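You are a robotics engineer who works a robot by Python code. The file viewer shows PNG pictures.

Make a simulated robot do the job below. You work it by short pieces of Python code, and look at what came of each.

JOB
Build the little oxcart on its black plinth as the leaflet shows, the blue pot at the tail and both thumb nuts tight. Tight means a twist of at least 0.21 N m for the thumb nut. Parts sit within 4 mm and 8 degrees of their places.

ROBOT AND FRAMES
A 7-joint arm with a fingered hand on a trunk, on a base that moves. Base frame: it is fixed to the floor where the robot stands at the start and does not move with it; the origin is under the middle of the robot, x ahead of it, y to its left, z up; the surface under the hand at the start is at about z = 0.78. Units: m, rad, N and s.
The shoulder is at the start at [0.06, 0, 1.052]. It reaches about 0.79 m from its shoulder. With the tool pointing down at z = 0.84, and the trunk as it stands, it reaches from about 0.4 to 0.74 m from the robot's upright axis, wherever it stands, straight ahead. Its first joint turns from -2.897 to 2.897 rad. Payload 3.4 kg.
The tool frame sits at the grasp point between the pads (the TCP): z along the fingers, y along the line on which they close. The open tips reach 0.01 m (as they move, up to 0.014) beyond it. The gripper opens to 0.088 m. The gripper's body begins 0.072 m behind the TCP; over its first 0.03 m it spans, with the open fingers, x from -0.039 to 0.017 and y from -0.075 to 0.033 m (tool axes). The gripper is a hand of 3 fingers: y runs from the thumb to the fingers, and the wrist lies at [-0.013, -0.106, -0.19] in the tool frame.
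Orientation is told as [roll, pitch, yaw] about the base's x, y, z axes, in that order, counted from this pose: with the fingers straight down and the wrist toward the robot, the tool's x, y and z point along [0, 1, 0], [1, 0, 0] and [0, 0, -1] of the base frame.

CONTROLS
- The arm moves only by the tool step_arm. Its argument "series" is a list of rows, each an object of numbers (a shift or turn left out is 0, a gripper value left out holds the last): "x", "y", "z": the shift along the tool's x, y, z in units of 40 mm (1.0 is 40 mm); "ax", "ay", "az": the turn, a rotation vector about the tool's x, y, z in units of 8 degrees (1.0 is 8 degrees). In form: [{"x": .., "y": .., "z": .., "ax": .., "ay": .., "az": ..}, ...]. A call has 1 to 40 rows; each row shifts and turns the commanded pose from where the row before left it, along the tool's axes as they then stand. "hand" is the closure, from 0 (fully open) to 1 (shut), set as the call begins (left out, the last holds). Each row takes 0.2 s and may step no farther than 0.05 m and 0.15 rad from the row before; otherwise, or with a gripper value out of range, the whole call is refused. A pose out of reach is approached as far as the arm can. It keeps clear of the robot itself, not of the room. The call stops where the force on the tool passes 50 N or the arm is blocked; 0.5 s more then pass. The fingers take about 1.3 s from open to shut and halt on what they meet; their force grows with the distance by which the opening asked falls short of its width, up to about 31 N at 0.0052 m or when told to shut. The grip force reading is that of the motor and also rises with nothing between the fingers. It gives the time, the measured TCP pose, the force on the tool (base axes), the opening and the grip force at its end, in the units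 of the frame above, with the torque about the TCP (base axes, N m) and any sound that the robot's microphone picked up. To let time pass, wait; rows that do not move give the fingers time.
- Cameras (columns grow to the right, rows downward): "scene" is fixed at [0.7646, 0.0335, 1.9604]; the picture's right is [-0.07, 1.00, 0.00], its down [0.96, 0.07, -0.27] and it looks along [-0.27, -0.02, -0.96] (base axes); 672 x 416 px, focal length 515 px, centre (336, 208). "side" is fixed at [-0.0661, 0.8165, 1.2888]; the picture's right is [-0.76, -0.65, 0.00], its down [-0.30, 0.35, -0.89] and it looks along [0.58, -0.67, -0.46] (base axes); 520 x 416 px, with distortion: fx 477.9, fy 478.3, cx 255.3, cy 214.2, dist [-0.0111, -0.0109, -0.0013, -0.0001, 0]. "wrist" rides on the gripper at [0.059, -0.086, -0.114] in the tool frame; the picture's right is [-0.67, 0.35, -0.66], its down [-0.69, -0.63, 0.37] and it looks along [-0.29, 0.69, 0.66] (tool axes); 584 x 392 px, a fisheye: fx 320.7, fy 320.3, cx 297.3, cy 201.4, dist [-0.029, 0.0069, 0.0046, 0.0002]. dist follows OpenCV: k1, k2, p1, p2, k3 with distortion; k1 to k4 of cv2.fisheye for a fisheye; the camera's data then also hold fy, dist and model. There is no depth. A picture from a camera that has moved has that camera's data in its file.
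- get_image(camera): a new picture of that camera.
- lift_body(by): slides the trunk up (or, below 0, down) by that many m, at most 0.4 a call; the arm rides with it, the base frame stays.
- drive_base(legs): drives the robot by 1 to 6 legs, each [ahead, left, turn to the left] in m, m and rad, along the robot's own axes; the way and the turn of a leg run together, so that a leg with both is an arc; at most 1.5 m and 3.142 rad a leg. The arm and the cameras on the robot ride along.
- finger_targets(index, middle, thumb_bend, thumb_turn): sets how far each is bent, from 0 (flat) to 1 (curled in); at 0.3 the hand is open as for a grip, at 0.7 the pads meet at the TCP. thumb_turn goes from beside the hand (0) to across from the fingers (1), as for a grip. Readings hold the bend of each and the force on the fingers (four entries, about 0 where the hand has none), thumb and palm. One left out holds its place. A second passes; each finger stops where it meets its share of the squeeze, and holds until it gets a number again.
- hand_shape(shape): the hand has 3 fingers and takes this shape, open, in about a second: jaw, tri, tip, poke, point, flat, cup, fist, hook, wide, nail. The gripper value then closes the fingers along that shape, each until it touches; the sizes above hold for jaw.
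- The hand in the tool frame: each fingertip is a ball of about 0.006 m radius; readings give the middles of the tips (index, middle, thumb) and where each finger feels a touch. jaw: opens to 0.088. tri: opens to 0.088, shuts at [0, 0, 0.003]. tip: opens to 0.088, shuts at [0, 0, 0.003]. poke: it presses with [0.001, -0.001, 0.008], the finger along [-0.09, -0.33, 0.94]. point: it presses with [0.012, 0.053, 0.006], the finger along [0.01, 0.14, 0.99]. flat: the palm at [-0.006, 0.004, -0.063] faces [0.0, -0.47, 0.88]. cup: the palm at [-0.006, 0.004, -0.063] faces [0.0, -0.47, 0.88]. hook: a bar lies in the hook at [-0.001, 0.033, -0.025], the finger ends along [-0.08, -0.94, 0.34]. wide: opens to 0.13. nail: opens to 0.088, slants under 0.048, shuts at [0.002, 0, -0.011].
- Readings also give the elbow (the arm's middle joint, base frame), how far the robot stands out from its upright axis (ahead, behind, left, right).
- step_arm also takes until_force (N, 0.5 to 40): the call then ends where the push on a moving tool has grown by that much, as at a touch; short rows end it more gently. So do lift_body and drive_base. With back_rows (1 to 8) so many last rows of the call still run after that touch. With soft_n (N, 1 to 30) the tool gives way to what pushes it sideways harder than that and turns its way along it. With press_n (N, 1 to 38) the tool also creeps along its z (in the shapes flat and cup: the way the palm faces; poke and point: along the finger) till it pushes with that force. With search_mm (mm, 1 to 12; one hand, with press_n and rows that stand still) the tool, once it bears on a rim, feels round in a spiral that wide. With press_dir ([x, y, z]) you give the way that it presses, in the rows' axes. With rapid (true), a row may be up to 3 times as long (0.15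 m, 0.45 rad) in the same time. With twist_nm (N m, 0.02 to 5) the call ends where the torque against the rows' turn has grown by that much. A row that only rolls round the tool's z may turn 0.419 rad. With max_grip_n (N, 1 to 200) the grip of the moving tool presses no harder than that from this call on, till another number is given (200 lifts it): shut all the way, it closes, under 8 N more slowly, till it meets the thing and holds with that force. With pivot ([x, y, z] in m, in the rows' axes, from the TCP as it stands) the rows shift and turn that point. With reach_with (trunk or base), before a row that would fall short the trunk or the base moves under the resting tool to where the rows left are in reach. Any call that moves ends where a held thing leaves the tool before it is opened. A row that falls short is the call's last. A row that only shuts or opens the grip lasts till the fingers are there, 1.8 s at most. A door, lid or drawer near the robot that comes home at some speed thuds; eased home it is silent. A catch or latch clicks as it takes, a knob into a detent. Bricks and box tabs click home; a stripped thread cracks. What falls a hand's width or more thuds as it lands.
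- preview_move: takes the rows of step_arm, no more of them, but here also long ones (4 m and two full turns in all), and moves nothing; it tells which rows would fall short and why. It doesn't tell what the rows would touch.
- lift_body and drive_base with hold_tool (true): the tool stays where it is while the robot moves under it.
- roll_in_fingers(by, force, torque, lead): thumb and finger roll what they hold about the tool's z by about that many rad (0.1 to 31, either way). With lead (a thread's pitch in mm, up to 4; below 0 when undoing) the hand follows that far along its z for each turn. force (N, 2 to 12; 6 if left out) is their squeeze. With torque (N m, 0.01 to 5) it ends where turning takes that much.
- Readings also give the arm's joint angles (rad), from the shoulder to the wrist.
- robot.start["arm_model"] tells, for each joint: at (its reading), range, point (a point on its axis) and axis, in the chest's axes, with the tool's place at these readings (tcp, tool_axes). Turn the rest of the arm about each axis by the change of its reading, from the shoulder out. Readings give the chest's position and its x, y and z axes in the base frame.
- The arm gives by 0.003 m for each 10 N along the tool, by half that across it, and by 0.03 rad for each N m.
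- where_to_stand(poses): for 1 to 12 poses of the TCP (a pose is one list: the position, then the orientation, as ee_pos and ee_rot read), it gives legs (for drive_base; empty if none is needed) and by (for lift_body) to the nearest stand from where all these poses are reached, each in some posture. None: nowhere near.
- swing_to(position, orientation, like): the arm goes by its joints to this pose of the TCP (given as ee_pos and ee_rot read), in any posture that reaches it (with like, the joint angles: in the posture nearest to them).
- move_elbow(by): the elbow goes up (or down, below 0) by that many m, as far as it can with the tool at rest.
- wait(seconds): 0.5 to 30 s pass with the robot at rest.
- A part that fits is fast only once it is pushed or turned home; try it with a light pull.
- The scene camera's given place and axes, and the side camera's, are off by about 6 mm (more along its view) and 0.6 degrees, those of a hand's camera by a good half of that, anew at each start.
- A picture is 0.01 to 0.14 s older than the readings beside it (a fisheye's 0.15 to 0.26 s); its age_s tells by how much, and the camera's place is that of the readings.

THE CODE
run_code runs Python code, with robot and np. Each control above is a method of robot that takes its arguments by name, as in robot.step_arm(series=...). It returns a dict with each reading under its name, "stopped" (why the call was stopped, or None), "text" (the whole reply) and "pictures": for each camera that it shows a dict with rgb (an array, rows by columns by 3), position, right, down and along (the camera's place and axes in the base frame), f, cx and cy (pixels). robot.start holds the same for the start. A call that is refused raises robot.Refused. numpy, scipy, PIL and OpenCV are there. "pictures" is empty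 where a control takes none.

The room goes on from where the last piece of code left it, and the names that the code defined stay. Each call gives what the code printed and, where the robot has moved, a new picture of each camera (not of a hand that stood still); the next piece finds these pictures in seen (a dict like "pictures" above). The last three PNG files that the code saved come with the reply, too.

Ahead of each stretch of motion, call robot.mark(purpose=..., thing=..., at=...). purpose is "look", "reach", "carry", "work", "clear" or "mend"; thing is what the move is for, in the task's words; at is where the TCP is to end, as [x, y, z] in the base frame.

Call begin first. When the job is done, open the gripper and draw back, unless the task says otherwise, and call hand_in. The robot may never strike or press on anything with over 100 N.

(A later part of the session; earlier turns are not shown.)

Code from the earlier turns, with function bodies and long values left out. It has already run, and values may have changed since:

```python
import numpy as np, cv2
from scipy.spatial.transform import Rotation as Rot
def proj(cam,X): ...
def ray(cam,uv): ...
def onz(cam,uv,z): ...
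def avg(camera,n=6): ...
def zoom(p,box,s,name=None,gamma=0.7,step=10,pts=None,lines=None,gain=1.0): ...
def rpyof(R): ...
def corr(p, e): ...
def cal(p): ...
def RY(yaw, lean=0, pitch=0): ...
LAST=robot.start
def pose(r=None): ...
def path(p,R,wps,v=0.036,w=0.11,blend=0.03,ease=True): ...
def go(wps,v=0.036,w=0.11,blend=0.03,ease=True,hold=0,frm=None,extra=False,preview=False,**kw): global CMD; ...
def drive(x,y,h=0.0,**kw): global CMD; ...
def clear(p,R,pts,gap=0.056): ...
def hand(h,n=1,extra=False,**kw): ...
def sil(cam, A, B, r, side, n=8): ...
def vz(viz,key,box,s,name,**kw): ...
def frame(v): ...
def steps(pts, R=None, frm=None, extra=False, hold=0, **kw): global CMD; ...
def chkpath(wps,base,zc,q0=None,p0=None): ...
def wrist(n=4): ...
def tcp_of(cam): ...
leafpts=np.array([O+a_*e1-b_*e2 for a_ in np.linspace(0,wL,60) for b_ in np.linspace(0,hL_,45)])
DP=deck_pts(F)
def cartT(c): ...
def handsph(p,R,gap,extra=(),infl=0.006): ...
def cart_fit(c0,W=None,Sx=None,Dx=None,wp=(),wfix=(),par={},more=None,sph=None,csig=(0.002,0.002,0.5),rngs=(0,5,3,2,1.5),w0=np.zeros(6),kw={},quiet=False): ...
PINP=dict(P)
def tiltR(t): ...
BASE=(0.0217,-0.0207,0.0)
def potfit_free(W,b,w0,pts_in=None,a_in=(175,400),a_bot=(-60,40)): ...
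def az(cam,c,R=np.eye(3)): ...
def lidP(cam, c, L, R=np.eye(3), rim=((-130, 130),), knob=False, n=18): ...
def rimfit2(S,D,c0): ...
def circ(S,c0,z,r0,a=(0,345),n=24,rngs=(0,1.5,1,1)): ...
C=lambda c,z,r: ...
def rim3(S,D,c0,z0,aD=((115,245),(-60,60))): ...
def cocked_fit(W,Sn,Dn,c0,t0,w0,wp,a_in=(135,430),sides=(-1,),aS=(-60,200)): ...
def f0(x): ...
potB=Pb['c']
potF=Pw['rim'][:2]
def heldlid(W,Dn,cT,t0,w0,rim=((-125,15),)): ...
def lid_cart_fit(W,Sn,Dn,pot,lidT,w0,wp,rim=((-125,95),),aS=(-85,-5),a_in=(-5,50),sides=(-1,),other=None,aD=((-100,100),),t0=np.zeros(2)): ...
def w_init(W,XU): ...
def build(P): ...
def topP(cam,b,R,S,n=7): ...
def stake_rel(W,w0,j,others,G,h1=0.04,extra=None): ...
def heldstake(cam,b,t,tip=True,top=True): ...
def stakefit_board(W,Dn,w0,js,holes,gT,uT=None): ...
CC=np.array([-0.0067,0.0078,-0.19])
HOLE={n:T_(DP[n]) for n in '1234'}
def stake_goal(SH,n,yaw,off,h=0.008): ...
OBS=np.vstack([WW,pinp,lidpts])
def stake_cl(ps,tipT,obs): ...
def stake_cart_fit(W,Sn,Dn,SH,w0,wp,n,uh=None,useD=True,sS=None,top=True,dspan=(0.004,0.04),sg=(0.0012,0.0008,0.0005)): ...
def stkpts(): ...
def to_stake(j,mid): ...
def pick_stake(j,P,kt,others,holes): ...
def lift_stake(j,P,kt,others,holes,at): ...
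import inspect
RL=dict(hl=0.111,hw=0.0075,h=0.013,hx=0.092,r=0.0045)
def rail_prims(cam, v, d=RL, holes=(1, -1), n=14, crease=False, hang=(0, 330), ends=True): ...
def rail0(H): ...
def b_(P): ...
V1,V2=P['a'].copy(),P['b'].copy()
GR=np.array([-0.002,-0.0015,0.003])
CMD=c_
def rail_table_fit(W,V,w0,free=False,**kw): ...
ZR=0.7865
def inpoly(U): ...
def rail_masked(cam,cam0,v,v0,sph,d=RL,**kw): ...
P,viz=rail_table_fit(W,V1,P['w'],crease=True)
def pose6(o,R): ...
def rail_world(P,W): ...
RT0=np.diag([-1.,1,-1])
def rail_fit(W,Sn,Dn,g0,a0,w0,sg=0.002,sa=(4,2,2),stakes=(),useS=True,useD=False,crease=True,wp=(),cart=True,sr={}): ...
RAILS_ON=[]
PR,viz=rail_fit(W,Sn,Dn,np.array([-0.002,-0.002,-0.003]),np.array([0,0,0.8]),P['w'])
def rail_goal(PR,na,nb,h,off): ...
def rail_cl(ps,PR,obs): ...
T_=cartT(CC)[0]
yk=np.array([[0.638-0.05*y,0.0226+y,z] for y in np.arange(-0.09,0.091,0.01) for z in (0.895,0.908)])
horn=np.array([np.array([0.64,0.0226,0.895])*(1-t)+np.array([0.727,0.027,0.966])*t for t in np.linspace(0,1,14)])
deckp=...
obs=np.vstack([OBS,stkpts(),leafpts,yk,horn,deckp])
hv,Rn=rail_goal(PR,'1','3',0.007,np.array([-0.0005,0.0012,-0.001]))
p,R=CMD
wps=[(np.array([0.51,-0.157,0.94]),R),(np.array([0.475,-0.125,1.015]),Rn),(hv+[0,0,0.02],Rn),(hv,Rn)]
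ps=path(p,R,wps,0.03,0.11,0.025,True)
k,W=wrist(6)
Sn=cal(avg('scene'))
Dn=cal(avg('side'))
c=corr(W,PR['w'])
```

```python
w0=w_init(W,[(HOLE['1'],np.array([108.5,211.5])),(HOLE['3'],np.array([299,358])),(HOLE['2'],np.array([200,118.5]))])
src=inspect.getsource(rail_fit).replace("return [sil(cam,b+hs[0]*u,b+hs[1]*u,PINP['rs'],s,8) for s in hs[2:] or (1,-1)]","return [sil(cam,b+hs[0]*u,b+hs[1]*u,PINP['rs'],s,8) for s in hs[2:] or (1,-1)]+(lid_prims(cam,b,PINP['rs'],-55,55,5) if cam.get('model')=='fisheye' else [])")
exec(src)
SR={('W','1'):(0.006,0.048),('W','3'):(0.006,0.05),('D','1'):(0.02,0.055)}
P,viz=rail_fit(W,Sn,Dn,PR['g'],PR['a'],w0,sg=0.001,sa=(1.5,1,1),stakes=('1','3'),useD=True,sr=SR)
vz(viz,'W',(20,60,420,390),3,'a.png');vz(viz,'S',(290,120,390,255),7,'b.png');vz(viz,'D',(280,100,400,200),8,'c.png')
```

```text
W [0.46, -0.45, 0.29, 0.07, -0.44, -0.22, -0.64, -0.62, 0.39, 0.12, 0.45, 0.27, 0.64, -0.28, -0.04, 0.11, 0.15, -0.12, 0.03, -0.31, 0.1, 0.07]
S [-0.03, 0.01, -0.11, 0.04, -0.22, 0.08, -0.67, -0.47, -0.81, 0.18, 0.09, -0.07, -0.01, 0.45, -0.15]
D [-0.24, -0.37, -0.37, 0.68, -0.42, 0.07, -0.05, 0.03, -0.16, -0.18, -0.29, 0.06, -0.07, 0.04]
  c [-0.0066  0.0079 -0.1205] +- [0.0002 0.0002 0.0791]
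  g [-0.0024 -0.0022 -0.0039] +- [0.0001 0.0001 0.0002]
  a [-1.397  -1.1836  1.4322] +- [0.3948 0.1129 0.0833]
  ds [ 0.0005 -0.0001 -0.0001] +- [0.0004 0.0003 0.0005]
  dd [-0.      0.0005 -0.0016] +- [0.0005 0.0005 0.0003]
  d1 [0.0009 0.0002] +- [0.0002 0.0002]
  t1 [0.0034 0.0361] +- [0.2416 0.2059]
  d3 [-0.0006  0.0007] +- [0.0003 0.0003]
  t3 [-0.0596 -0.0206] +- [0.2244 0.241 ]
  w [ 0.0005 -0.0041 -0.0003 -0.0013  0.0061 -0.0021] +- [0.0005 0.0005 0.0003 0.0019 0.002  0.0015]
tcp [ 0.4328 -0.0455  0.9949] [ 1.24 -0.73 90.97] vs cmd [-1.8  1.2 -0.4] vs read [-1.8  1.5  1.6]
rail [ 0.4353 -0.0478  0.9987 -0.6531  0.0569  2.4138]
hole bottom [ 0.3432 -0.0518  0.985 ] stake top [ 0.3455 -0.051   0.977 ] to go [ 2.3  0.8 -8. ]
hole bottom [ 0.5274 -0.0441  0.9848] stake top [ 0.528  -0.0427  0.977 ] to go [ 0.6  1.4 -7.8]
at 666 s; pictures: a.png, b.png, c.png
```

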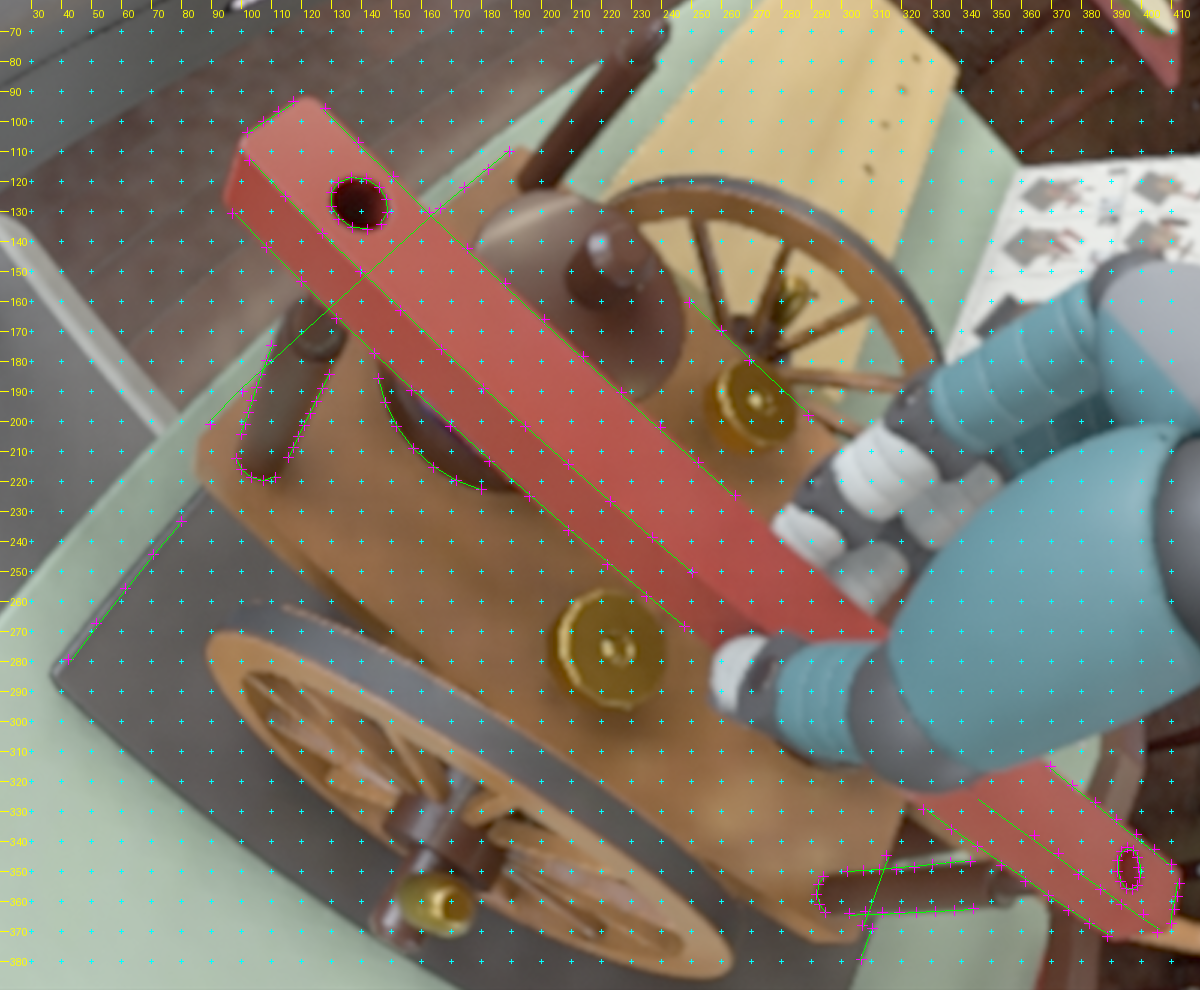

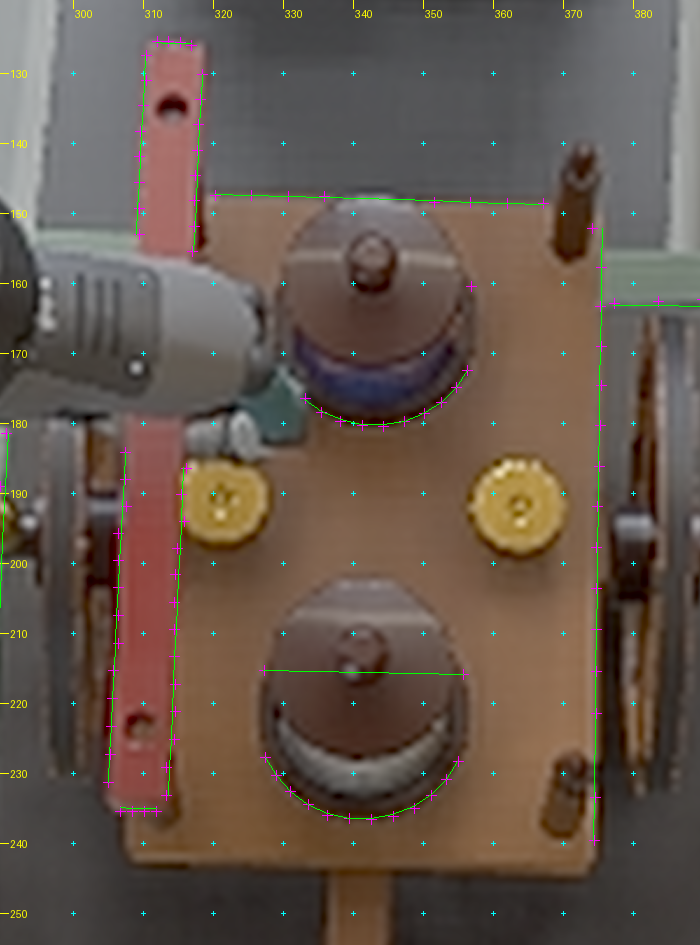

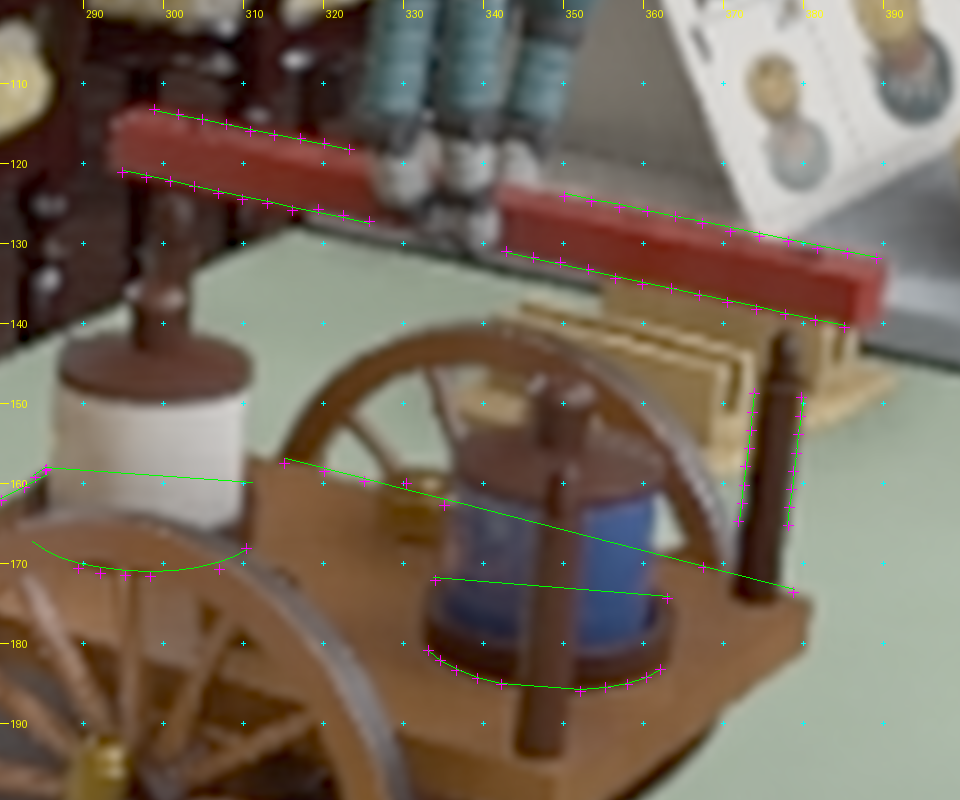

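```python
p0=CMD[0].copy();d=np.array([0.0013,0.0008,-0.0052])
steps([p0+d*[0.7,0.7,0.4],p0+d],hold=2,until_force=3.0)
k,W=wrist(6);print(k);Sn=cal(avg('scene'));Dn=cal(avg('side'))
P2,viz=rail_fit(W,Sn,Dn,P['g'],P['a'],P['w'],sg=0.001,sa=(1.5,1,1),stakes=('1','3'),useD=True,sr=SR)
zoom(W,(85,85,185,230),7,'a.png',gamma=0.7);zoom(Sn,(295,120,335,245),8,'b.png');zoom(Dn,(280,105,400,165),9,'c.png',gamma=0.6)
```

```text
t 666.5 stop None pos [0.4357, -0.0458, 0.9877] rpy [ 1.26 -0.57 91.1 ] F [-0.4, 0.3, -0.5] T [0.0, -0.03, 0.0] gap 0.0104 grip 13.6 q [-1.76 -0.79 -1.73  1.77 -0.13  1.27 -1.55]
  err mm [-0.2  0.1 -2.4] ff [10.0, 3.4, 0.0, 0.0, 13.5, 0.0] meanF [0.16, 0.1, -0.81]
W145
W [0.1, -0.0, 0.27, 0.1, -0.38, -0.64, -0.76, 0.25, 0.1, 0.45, 0.3, 0.72, -0.06, -0.0, 0.03, 0.07, 0.03, 0.02, -0.25, 0.12, -0.0]
S [-0.06, 0.0, -0.11, 0.04, -0.24, 0.05, -0.7, -0.44, -0.84, 0.12, 0.02, -0.07, -0.02, 0.09, -0.03]
D [-0.26, -0.36, -0.37, 0.63, -0.43, 0.05, 0.01, 0.02, -0.11, -0.19, -0.06, 0.11, -0.17, -0.05]
  c [-0.0065  0.008  -0.1196] +- [0.0002 0.0002 0.0795]
  g [-0.0026 -0.0024 -0.0041] +- [0.0001 0.0001 0.0002]
  a [-1.6066 -0.9669  1.5678] +- [0.3884 0.1142 0.0843]
  ds [ 0.0001 -0.0001 -0.    ] +- [0.0004 0.0003 0.0005]
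  dd [-0.      0.0003 -0.0009] +- [0.0005 0.0005 0.0004]
  d1 [0.0007 0.0002] +- [0.0002 0.0002]
  t1 [ 0.0117 -0.0153] +- [0.2413 0.2051]
  d3 [-0.0002  0.0006] +- [0.0003 0.0003]
  t3 [-0.044  -0.0107] +- [0.2237 0.2408]
  w [-0.0032 -0.0028  0.0012 -0.0025  0.0074 -0.0022] +- [0.0005 0.0005 0.0003 0.002  0.002  0.0016]
tcp [ 0.4338 -0.0452  0.9878] [ 1.02 -0.72 90.88] vs cmd [-2.1  0.6 -2.4] vs read [-1.9  0.6  0.1]
rail [ 0.4365 -0.0477  0.9918 -0.8741  0.0599  2.4607]
hole bottom [ 0.3443 -0.0519  0.9781] stake top [ 0.3453 -0.051   0.977 ] to go [ 0.9  0.9 -1.1]
hole bottom [ 0.5286 -0.044   0.9779] stake top [ 0.5285 -0.0428  0.977 ] to go [-0.1  1.2 -0.9]
at 667 s; pictures: scene, wrist, side, a.png, b.png, c.png
```

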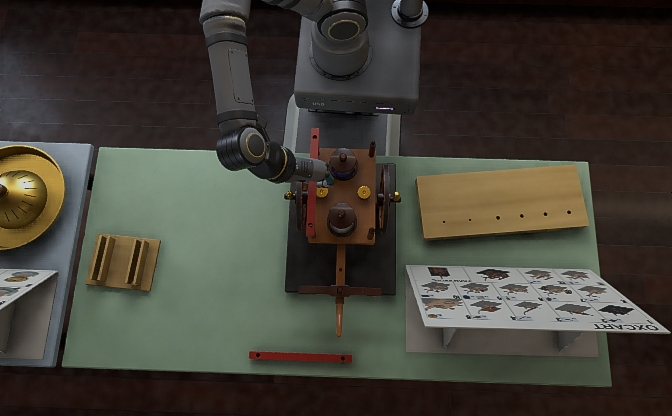

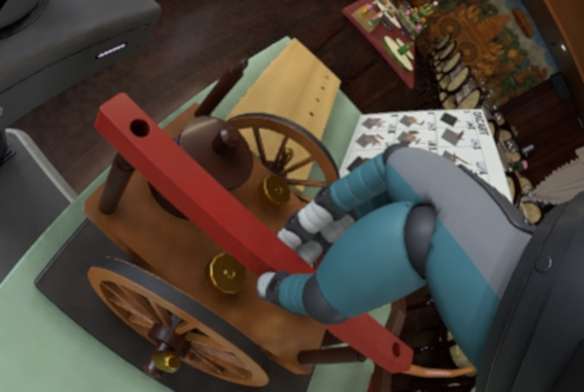

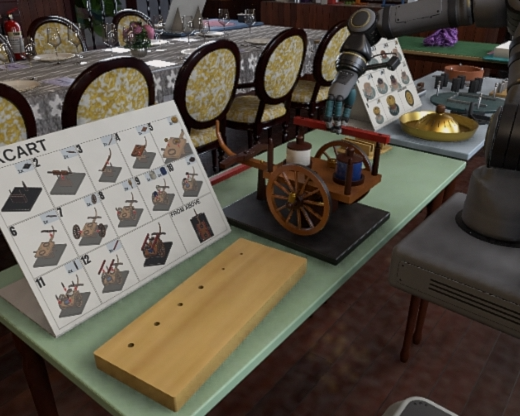

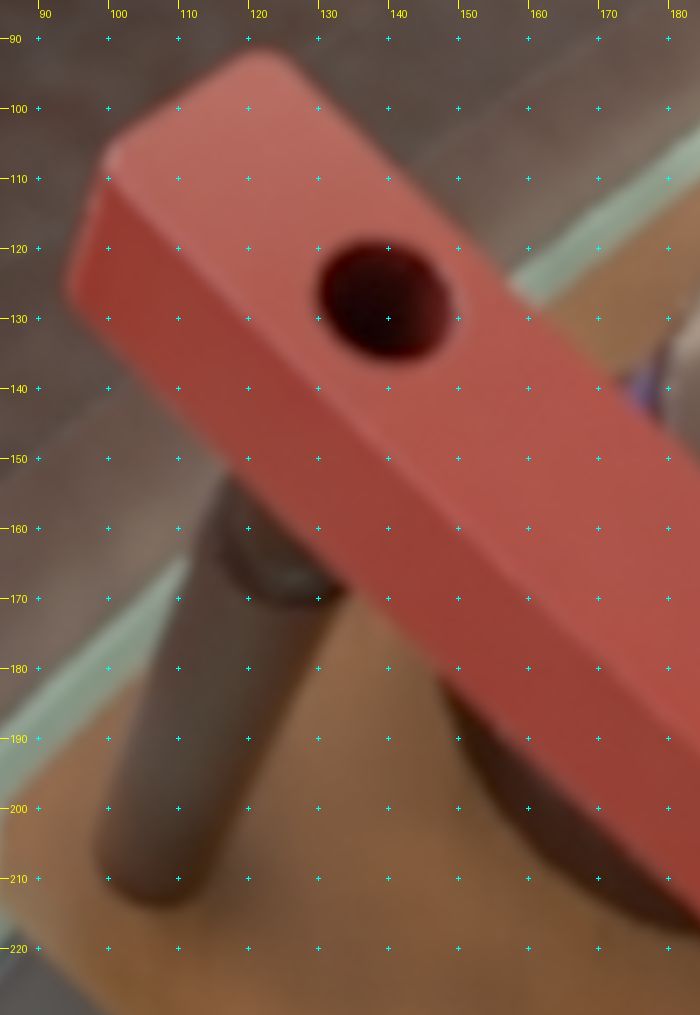

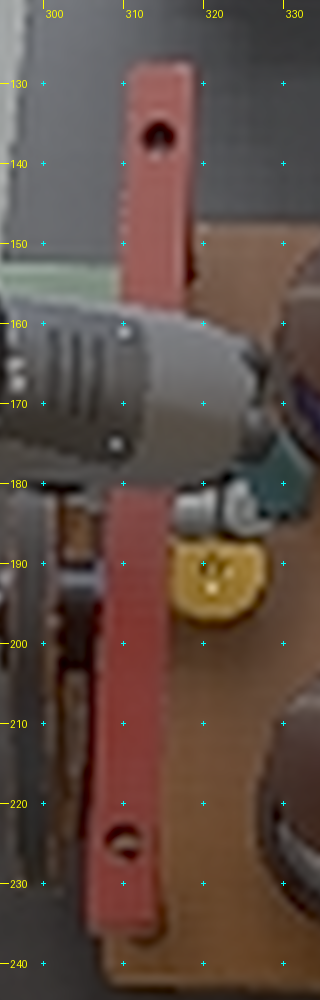

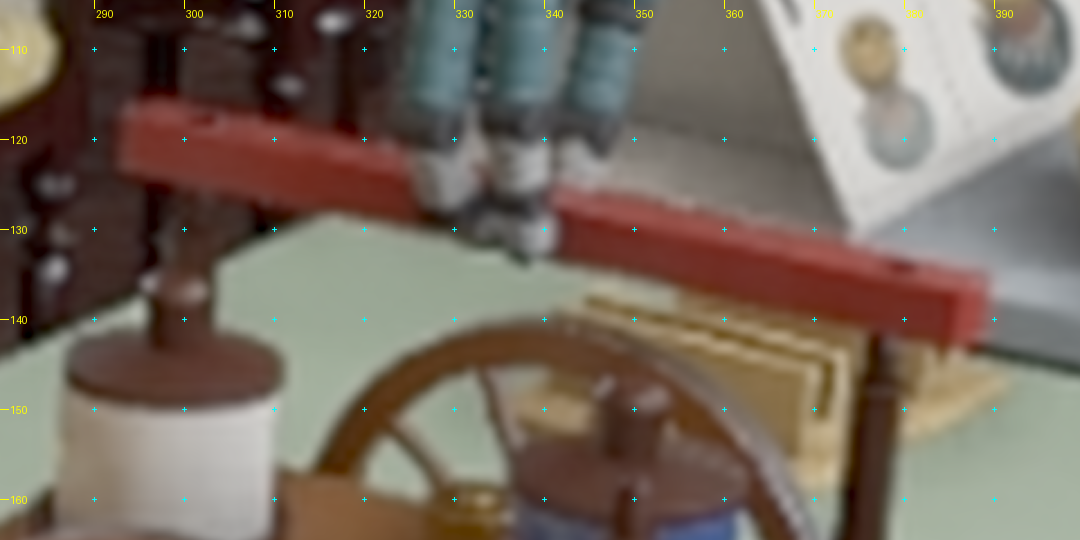

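```python
p0=CMD[0].copy();z0=pose()[0][2]
steps([p0+[0.0004,0.0008,-z] for z in (0.001,0.0025,0.004,0.006,0.008,0.010,0.012,0.0135,0.0148,0.016)],hold=2,until_force=3.0)
print('travel',(z0-pose()[0][2])*1000,LAST.get('touch'))
k,W=wrist(6);print(k);Sn=cal(avg('scene'));Dn=cal(avg('side'))
SR2={('W','1'):(0.006,0.04),('W','3'):(0.006,0.04),('D','1'):(0.02,0.05)}
w0=P2['w']
P3,viz=rail_fit(W,Sn,Dn,P2['g'],P2['a'],w0,sg=0.001,sa=(1.5,1,1),stakes=('1','3'),useD=True,sr=SR2)
vz(viz,'W',(20,60,420,390),3,'a.png');zoom(Sn,(295,120,335,245),8,'b.png');zoom(Dn,(280,105,400,165),9,'c.png',gamma=0.6)
```

```text
t 669.1 stop None pos [0.4365, -0.0464, 0.9733] rpy [ 1.26 -0.57 91.1 ] F [-0.1, 0.3, 2.1] T [-0.03, -0.01, 0.0] gap 0.0102 grip 14.0 q [-1.77 -0.81 -1.75  1.79 -0.14  1.24 -1.56]
  err mm [ 0.2 -1.3 -0.8] ff [10.4, 3.5, 0.0, 0.0, 14.3, 0.1] meanF [0.16, -0.47, 2.67]
travel 14.399999999999968 [[0.0043, 0.0057, 0.0031], [-0.009, 0.0064, 0.0013], [-0.0003, -0.0107, 0.0019]]
W146
W [-0.13, -0.23, 0.25, -0.46, -0.46, -1.19, -0.49, -0.46, 0.18, 0.12, 0.39, -1.19, 0.46, 0.03, -0.0, 0.02, 0.02, -0.05, 0.21, -0.27, 0.2, 0.15]
S [0.01, -0.05, -0.13, -0.0, -0.31, 0.04, -0.7, -0.49, -0.87, 0.1, 0.18, -0.18, -0.08, 0.64, -0.03]
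D [-0.25, -0.48, -0.4, 0.74, -0.44, 0.13, -0.03, 0.0, -0.17, -0.08, 0.17, 0.08, -0.2, -0.18]
  c [-0.0065  0.008  -0.1479] +- [0.0002 0.0002 0.0803]
  g [-0.0027 -0.0025 -0.0046] +- [0.0001 0.0001 0.0002]
  a [-1.4493 -0.8419  1.8128] +- [0.3997 0.1142 0.0846]
  ds [ 0.0003 -0.0001 -0.0001] +- [0.0004 0.0003 0.0005]
  dd [-0.      0.0002 -0.0005] +- [0.0005 0.0005 0.0003]
  d1 [ 0.0007 -0.0002] +- [0.0002 0.0003]
  t1 [ 0.0152 -0.0324] +- [0.2426 0.2131]
  d3 [-0.0004  0.0005] +- [0.0003 0.0003]
  t3 [-0.1139 -0.0572] +- [0.2328 0.2444]
  w [-0.0029 -0.0029 -0.0007 -0.004   0.0077 -0.0005] +- [0.0005 0.0005 0.0003 0.002  0.002  0.0016]
tcp [ 0.4339 -0.0439  0.9733] [ 0.97 -0.8  90.75] vs cmd [-2.4  1.2 -0.8] vs read [-2.6  2.5  0. ]
rail [ 0.4367 -0.0464  0.9778 -0.6349  0.128   2.577 ]
hole bottom [ 0.3445 -0.0507  0.9642] stake top [ 0.3452 -0.0513  0.977 ] to go [ 0.7 -0.6 12.8]
hole bottom [ 0.5288 -0.0424  0.9638] stake top [ 0.5282 -0.0428  0.977 ] to go [-0.5 -0.3 13.2]
at 669 s; pictures: scene, wrist, side, a.png, b.png, c.png
```

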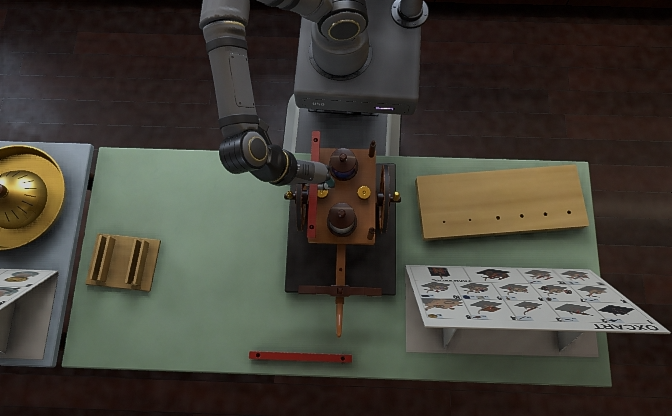

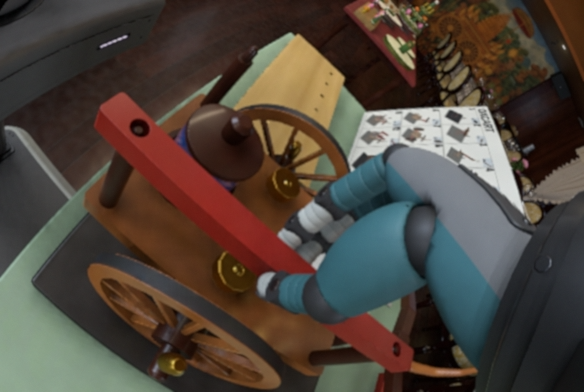

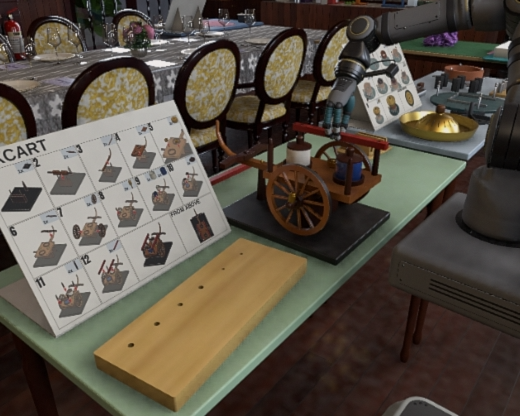

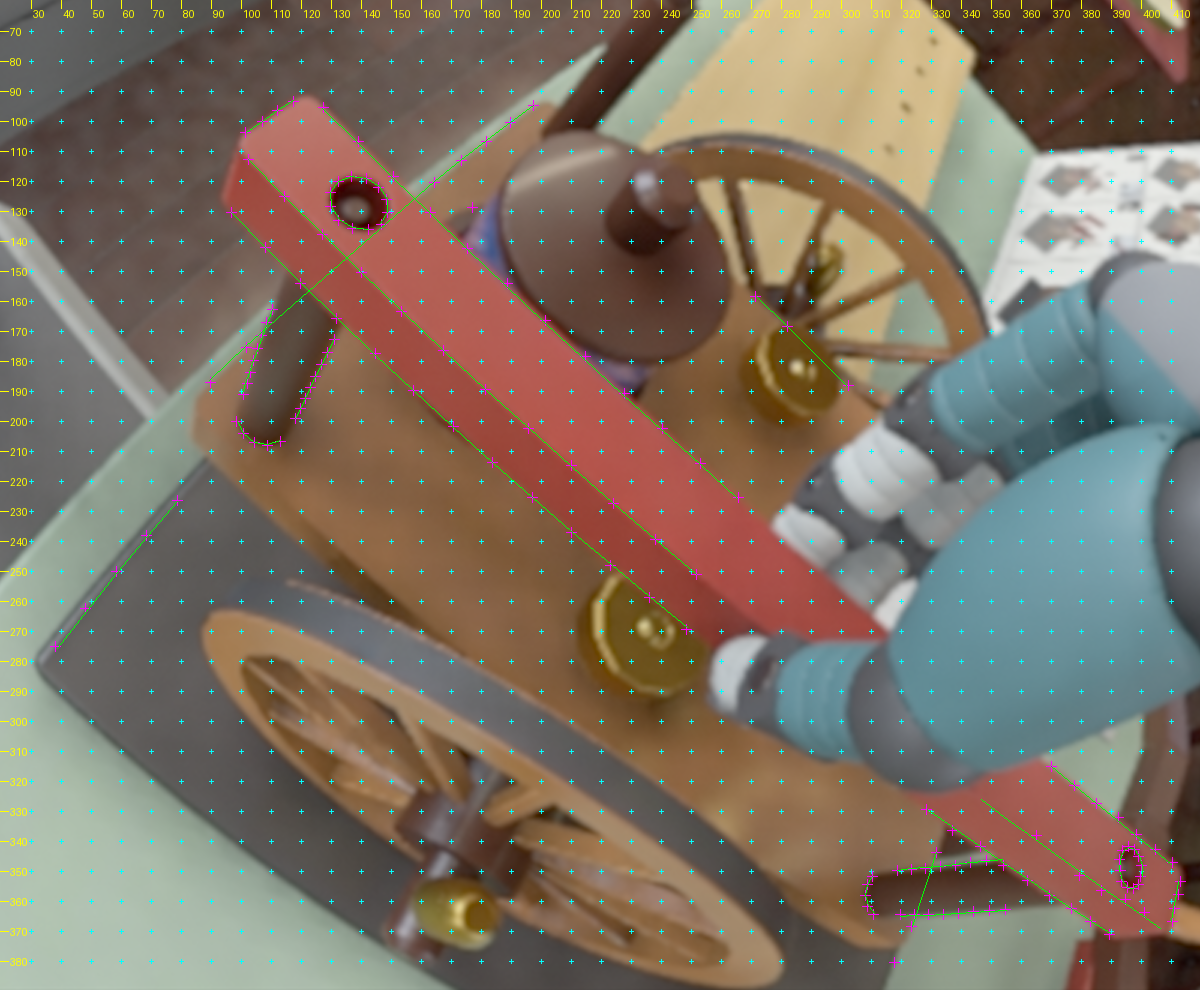

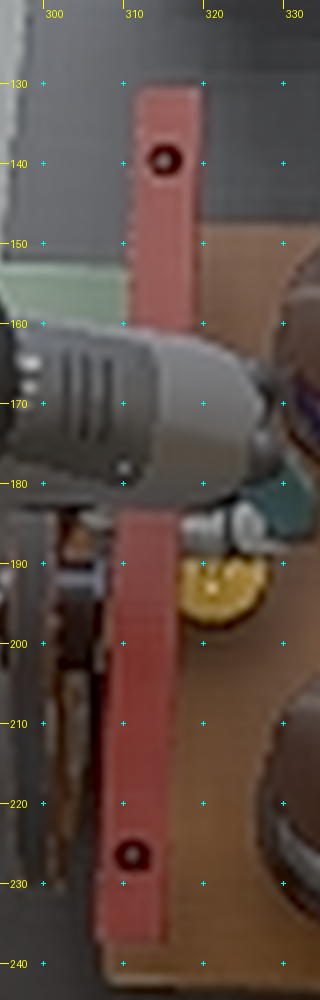

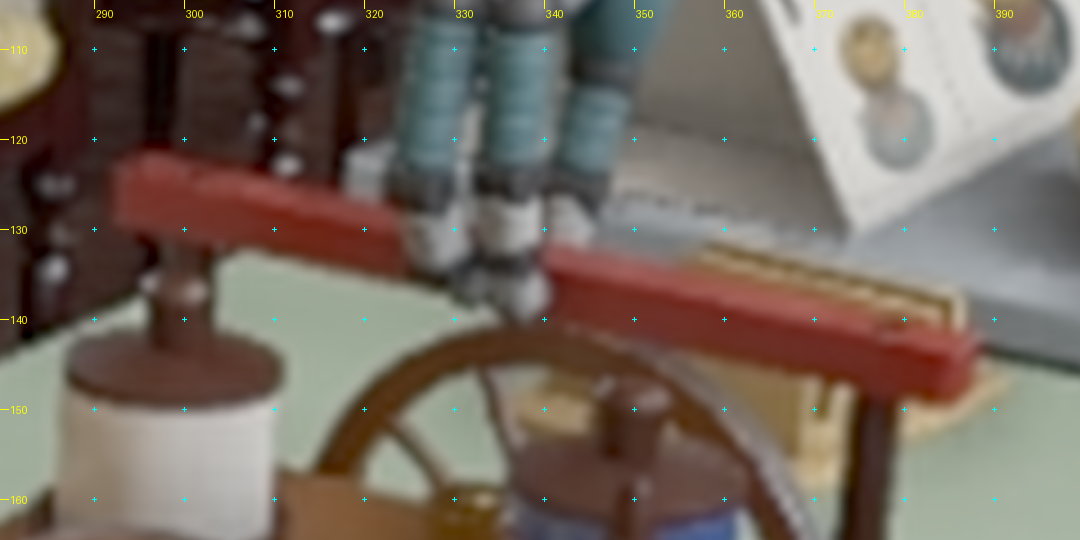

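```python
pts=[(217.3,120.5),(217.3,126),(218,132),(219.5,138),(222,143.5),(226,148.5),(231,153),(236,156)]
horn=[]
for uv in pts:
    o=Dn['position'];d=np.ravel(ray(Dn,uv)[-1] if isinstance(ray(Dn,uv),tuple) else ray(Dn,uv))
    n=np.array([-0.04,1,0]);t=(np.array([0.638,0.0226,0])-o)@n/(d@n);horn.append(o+t*d)
horn=np.array(horn);print(horn)
hornd=np.vstack([np.linspace(a,b,4) for a,b in zip(horn[:-1],horn[1:])]+[np.linspace(horn[-1],[0.54,0.0187,0.888],12)])
F,Rz=frame(P3['v']);rail1pts=np.array([F(x,y,z) for x in np.arange(-0.112,0.113,0.008) for y in (-0.008,0.008) for z in (0,-0.014)])
RAILS_ON=[(F(x,0,-0.007),0.012) for x in np.arange(-0.108,0.11,0.008)]
hs=np.vstack([hornd+o for o in ([0,0.008,0],[0,-0.008,0],[0.008,0,0],[0,0,-0.008],[-0.008,0,0])])
obs=np.vstack([OBS,stkpts(),leafpts,yk,hs,deckp,rail1pts])
for lean in (0,-6,-10,-14):
  for sh in (0,0.012,0.025,0.035):
    R2g=RY(V2[5]-90,lean);G=np.array([*V2[:2],ZR])+RY(V2[5]-90)[:,0]*-sh;t2=G-R2g@GR
    cl=[clear(t2+[0,0,z],R2g,obs,0.036) for z in np.arange(0,0.2,0.01)];m=min(cl)
    wr=t2+R2g@[-0.013,-0.106,-0.19]
    print(lean,sh,float(m[0]),int(m[1]),'wrist',wr,'dist',round(np.linalg.norm(wr-[0.15,-0.02,1.048]),3))
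print(LAST['stands out'],LAST['robot x, y, heading'],LAST['chest position'])
Sn=cal(avg('scene'));print(onz(Sn,(300,152.5),0.779),onz(Sn,(400,156),0.779))
```

```text
[[0.7267 0.0261 0.9625]
 [0.7274 0.0262 0.9489]
 [0.7258 0.0261 0.9342]
 [0.7216 0.0259 0.92  ]
 [0.714  0.0256 0.9077]
 [0.7015 0.0251 0.8977]
 [0.6857 0.0245 0.8898]
 [0.67   0.0239 0.8858]]
0 0 3.7 29 wrist [ 0.6716 -0.0691  0.9795] dist 0.528
0 0.012 10.3 29 wrist [ 0.6721 -0.0811  0.9795] dist 0.53
0 0.025 20.4 29 wrist [ 0.6726 -0.0941  0.9795] dist 0.532
0 0.035 21.6 29 wrist [ 0.673  -0.1041  0.9795] dist 0.534
-6 0 15.4 29 wrist [ 0.6724 -0.0892  0.9773] dist 0.532
-6 0.012 22.7 29 wrist [ 0.6729 -0.1012  0.9773] dist 0.534
-6 0.025 22.7 29 wrist [ 0.6734 -0.1142  0.9773] dist 0.536
-6 0.035 22.6 29 wrist [ 0.6738 -0.1242  0.9773] dist 0.539
-10 0 23.5 29 wrist [ 0.6729 -0.1024  0.9747] dist 0.534
-10 0.012 23.4 29 wrist [ 0.6734 -0.1144  0.9747] dist 0.537
-10 0.025 23.5 29 wrist [ 0.6739 -0.1274  0.9747] dist 0.54
-10 0.035 23.4 29 wrist [ 0.6743 -0.1374  0.9747] dist 0.542
-14 0 24.3 29 wrist [ 0.6734 -0.1154  0.9711] dist 0.538
-14 0.012 24.2 29 wrist [ 0.6739 -0.1274  0.9711] dist 0.54
-14 0.025 24.2 29 wrist [ 0.6744 -0.1404  0.9711] dist 0.544
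-14 0.035 24.1 29 wrist [ 0.6748 -0.1504  0.9711] dist 0.546
[0.47, 0.253, 0.263, 0.262] [0.0217, -0.0207, -0.001] [0.021, -0.0205, 1.0498]
[[ 0.2973 -0.1004  0.779 ]] [[0.2883 0.1443 0.779 ]]
at 669 s; pictures: none, as the robot has not moved
```

```python
V1on=P3['v'].copy()
p,R=pose()
robot.mark(purpose='clear',thing='red rail',at=[float(v) for v in p+[0,0,0.05]])
hand(0.62,n=2);print(LAST['touch'],LAST['finger forces'])
p,R=pose();go([(p+[0,0,0.05],R)],frm=(p,R),v=0.03)
R2g=RY(V2[5]-90,-8);G2=np.array([*V2[:2],0.7872])+RY(V2[5]-90)[:,0]*-0.012;t2=G2-R2g@GR
robot.mark(purpose='reach',thing='second red rail',at=[float(v) for v in t2])
drive(0.088,-0.045)
print(LAST['elbow'],LAST['stands out'])
Sn=cal(avg('scene'));Dn=cal(avg('side'))
zoom(Sn,(200,60,440,380),3,'a.png');zoom(Dn,(200,60,520,300),3,'b.png',gamma=0.8)
```

```text
t 670.7 stop None pos [0.4365, -0.0455, 0.9734] rpy [ 1.26 -0.57 91.1 ] F [0.0, 0.7, -0.1] T [-0.01, 0.01, 0.02] gap 0.0319 grip 0.0 q [-1.78 -0.81 -1.75  1.79 -0.14  1.24 -1.56]
Traceback (most recent call last):
  File "code283", line 4, in <module>
    hand(0.62,n=2);print(LAST['touch'],LAST['finger forces'])
                         ~~~~^^^^^^^^^
KeyError: 'touch'
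at 671 s; pictures: scene, wrist, side
```

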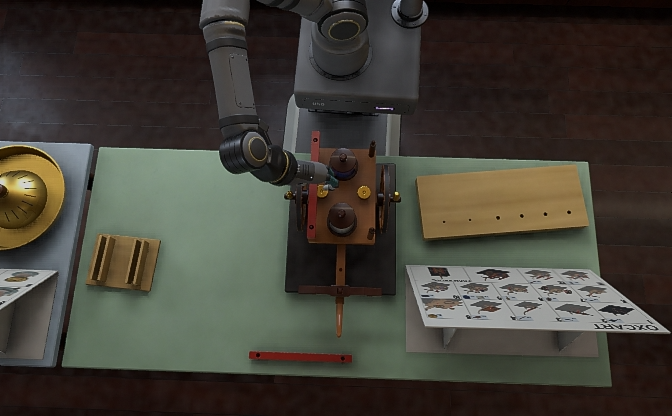

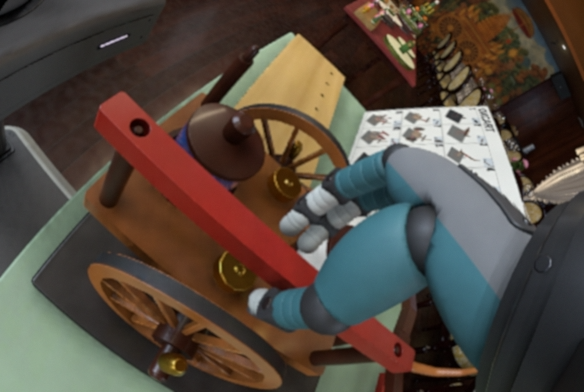

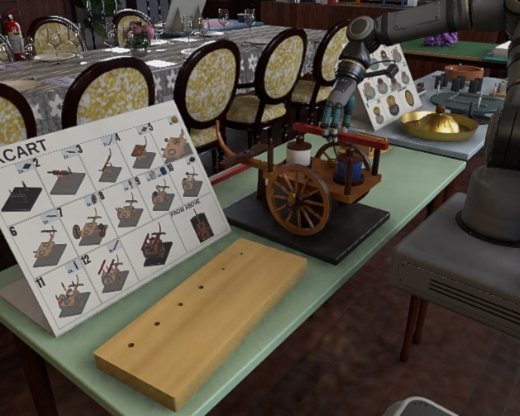

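```python
p,R=pose();go([(p+[0,0,0.05],R)],frm=(p,R),v=0.03)
R2g=RY(V2[5]-90,-8);G2=np.array([*V2[:2],0.7872])+RY(V2[5]-90)[:,0]*-0.012;t2=G2-R2g@GR
robot.mark(purpose='reach',thing='second red rail',at=[float(v) for v in t2])
drive(0.088,-0.045)
print(LAST['elbow'],LAST['stands out'])
Sn=cal(avg('scene'));Dn=cal(avg('side'))
zoom(Sn,(200,60,440,380),3,'a.png');zoom(Dn,(200,60,520,300),3,'b.png',gamma=0.8)
```

```text
t 672.0 stop None pos [0.4363, -0.0444, 1.0226] rpy [ 1.26 -0.57 90.99] F [0.4, 1.1, 0.4] T [-0.02, 0.01, 0.0] gap 0.0319 grip 0.0 q [-1.74 -0.76 -1.66  1.7  -0.1   1.35 -1.51]
  rows 4 err mm [-0.2  1.1 -0.8] deg [-0.   -0.   -0.11]
t 673.1 stop None pos [0.4999, -0.0692, 1.0221] rpy [ 1.26 -0.57 91.1 ] F [-0.3, -1.0, -0.4] T [0.0, -0.03, 0.0] gap 0.0319 grip 0.0 q [-1.75 -0.76 -1.66  1.7  -0.1   1.35 -1.51]
  base [0.0844, -0.0458, -0.001] chest [0.0852, -0.0439, 1.0501]
[0.2137, -0.214, 1.2381] [0.471, 0.277, 0.278, 0.278]
at 673 s; pictures: scene, wrist, side, a.png, b.png
```

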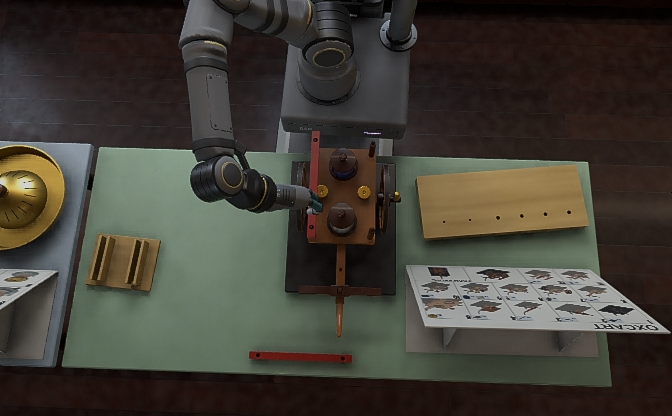

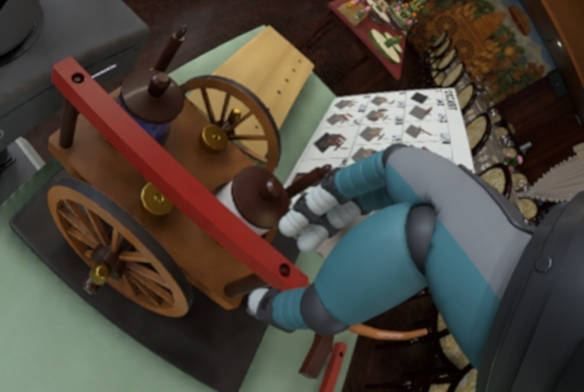

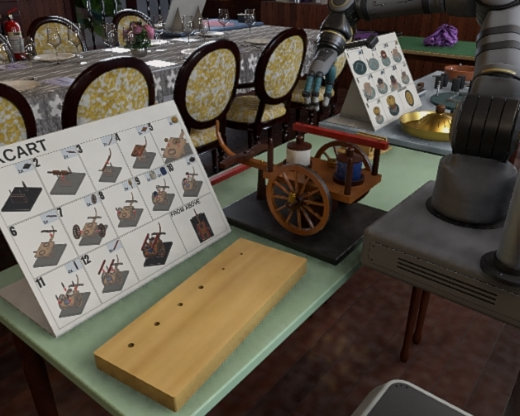

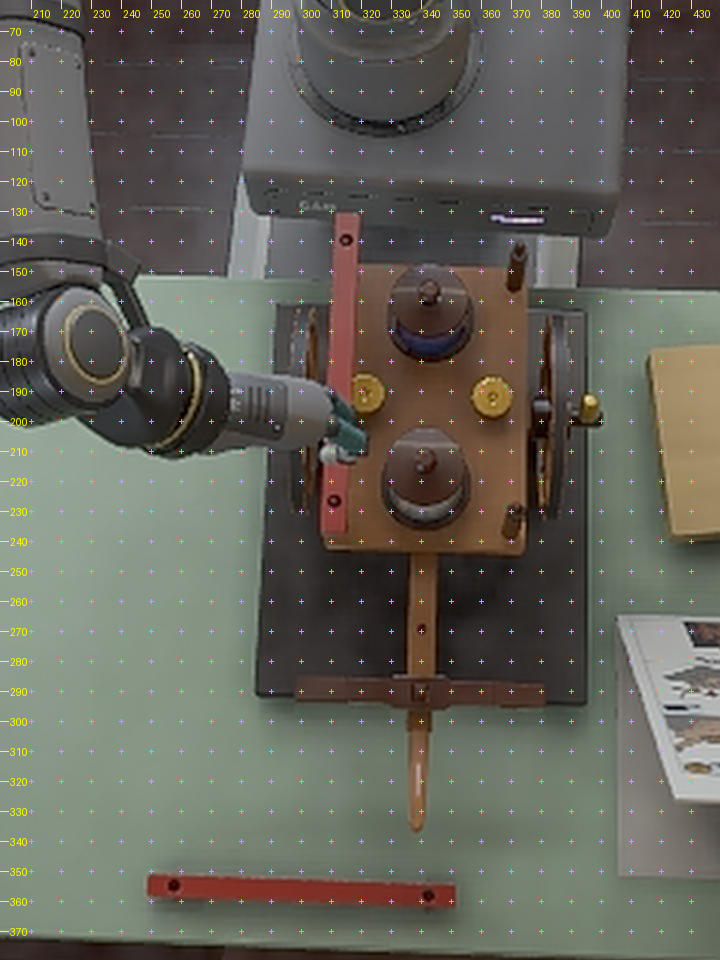

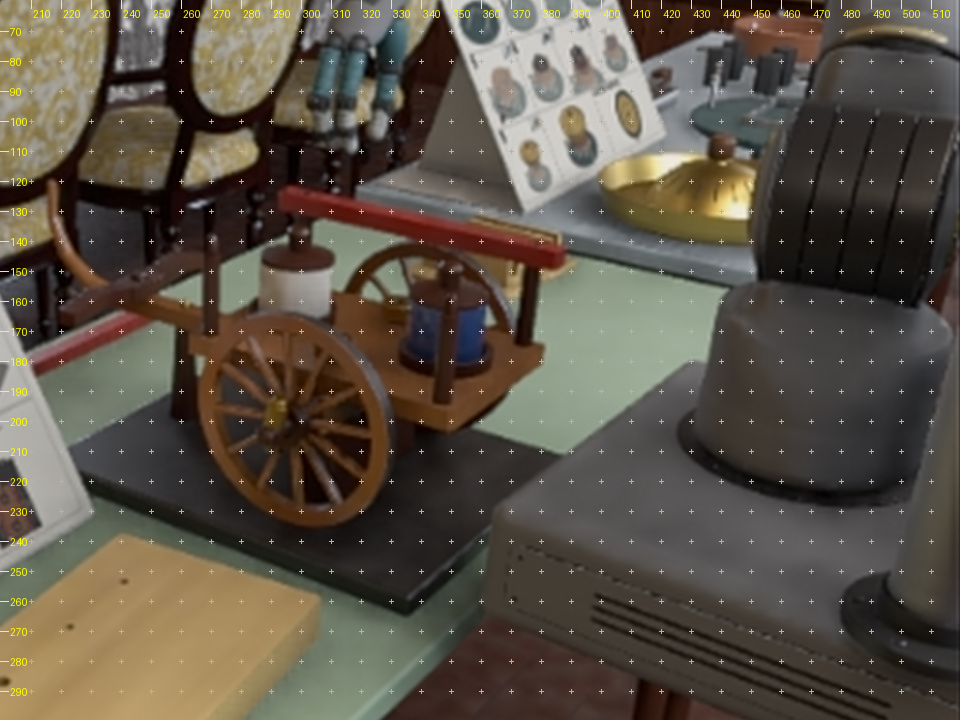

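```python
BASE=np.array(LAST['robot x, y, heading'])[:len(BASE)];print(BASE)
p,R=pose();off=np.array([-0.001,0.0015,-0.0005]);tg=t2-off
wps=[(np.array([0.63,-0.085,1.015]),RY(55,-3)),(np.array([0.755,-0.085,0.965]),RY(12,-8)),(tg+[0,-0.006,0.10],R2g),(tg+[0,0,0.035],R2g)]
ps=path(p,R,wps,0.036,0.11,0.03,True)
print([(float(c[0]),int(c[1])) for c in (clear(a,b,obs,0.034) for a,b in ps)],clear(tg,R2g,obs,0.034))
q=chkpath(wps+[(tg,R2g)],BASE,1.05,np.array(LAST['joint angles']))
go(wps+[(tg,R2g)],frm=(p,R),preview=True);
```

```text
[ 0.0844 -0.0458 -0.001 ]
[(35.2, 1), (34.2, 1), (33.3, 0), (38.2, 0), (53.3, 0), (72.9, 0), (85.7, 2), (92.6, 0), (88.5, 2), (83.8, 2), (82.2, 2), (83.9, 0), (89.1, 0), (94.5, 2), (89.1, 5), (78.6, 29), (52.1, 29), (42.2, 29), (41.2, 29)] (np.float64(24.2), np.int64(29))
[ 0.63  -0.085  1.015] [-2.11 -1.47 -1.21  1.36 -1.15  1.43 -0.55] 0.0 0.0 elbow [ 0.31 -0.25  1.09]
[ 0.755 -0.085  0.965] [-2.4  -1.47 -1.38  1.01 -1.51  1.14  0.11] 0.0 0.0 elbow [ 0.36 -0.2   1.08]
[ 0.779 -0.072  0.891] [-2.47 -1.47 -1.65  1.   -1.52  0.91  0.36] 0.0 0.0 elbow [ 0.37 -0.18  1.07]
[ 0.779 -0.066  0.826] [-2.51 -1.47 -1.89  1.   -1.4   0.71  0.38] 0.0 0.0 elbow [ 0.37 -0.17  1.07]
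[ 0.779 -0.066  0.791] [-2.55 -1.47 -2.04  0.97 -1.29  0.6   0.36] 0.0 0.0 elbow [ 0.38 -0.17  1.06]
19 every row is in reach
fingertips at the last pose, as now bent (base frame): [[0.802, -0.06, 0.787], [0.803, -0.074, 0.786], [0.756, -0.066, 0.787]]
at 673 s; pictures: scene, wrist, side
```

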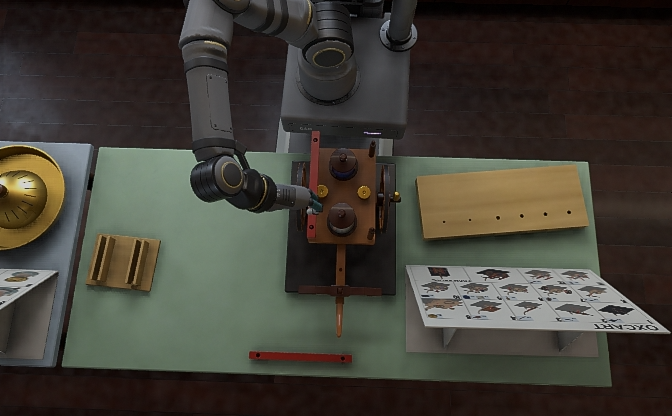

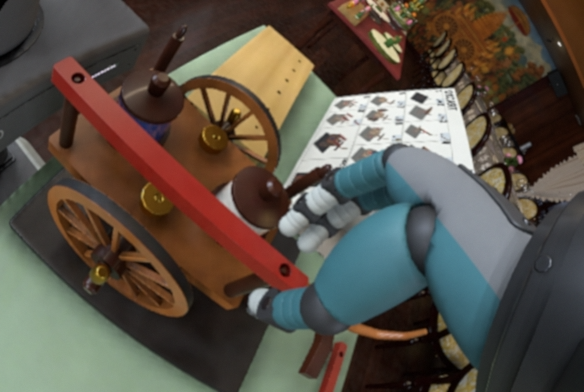

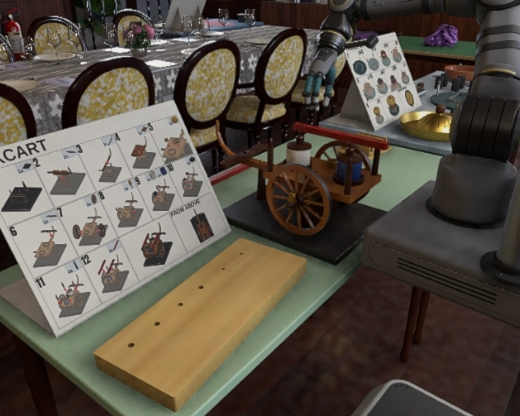

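```python
go(wps,frm=(p,R),hold=2,hand=0.6)
k,W=wrist(6);print(k,LAST['fingertips'],LAST['elbow'],LAST['chest position']);Sn=cal(avg('scene'));Dn=cal(avg('side'))
F,Rz=frame(V2)
zoom(W,(0,0,584,392),2,'a.png',pts=proj(corr(W,P3['w']),np.array([F(0.0922,0,0),F(-0.0922,0,0),F(0,0,0)])));zoom(Sn,(200,120,400,380),4,'b.png');zoom(Dn,(190,40,420,220),5,'c.png',gamma=0.7)
```

```text
t 678.2 stop None pos [0.7801, -0.0656, 0.8255] rpy [8.19 0.06 2.23] F [-0.2, 0.3, 0.1] T [0.01, 0.03, -0.02] gap 0.0335 grip 0.0 q [-2.61 -1.26 -2.29  1.01 -0.88  0.53  0.23]
  rows 21 err mm [ 1.6  0.3 -0.4] deg [ 0.19  0.06 -0.03]
W147 [[0.0055, 0.0241, 0.0041], [-0.0092, 0.0235, 0.0039], [-0.0012, -0.0239, 0.0029]] [0.3811, -0.1491, 1.106] [0.0869, -0.0435, 1.049]
at 678 s; pictures: scene, wrist, side, a.png, b.png, c.png
```

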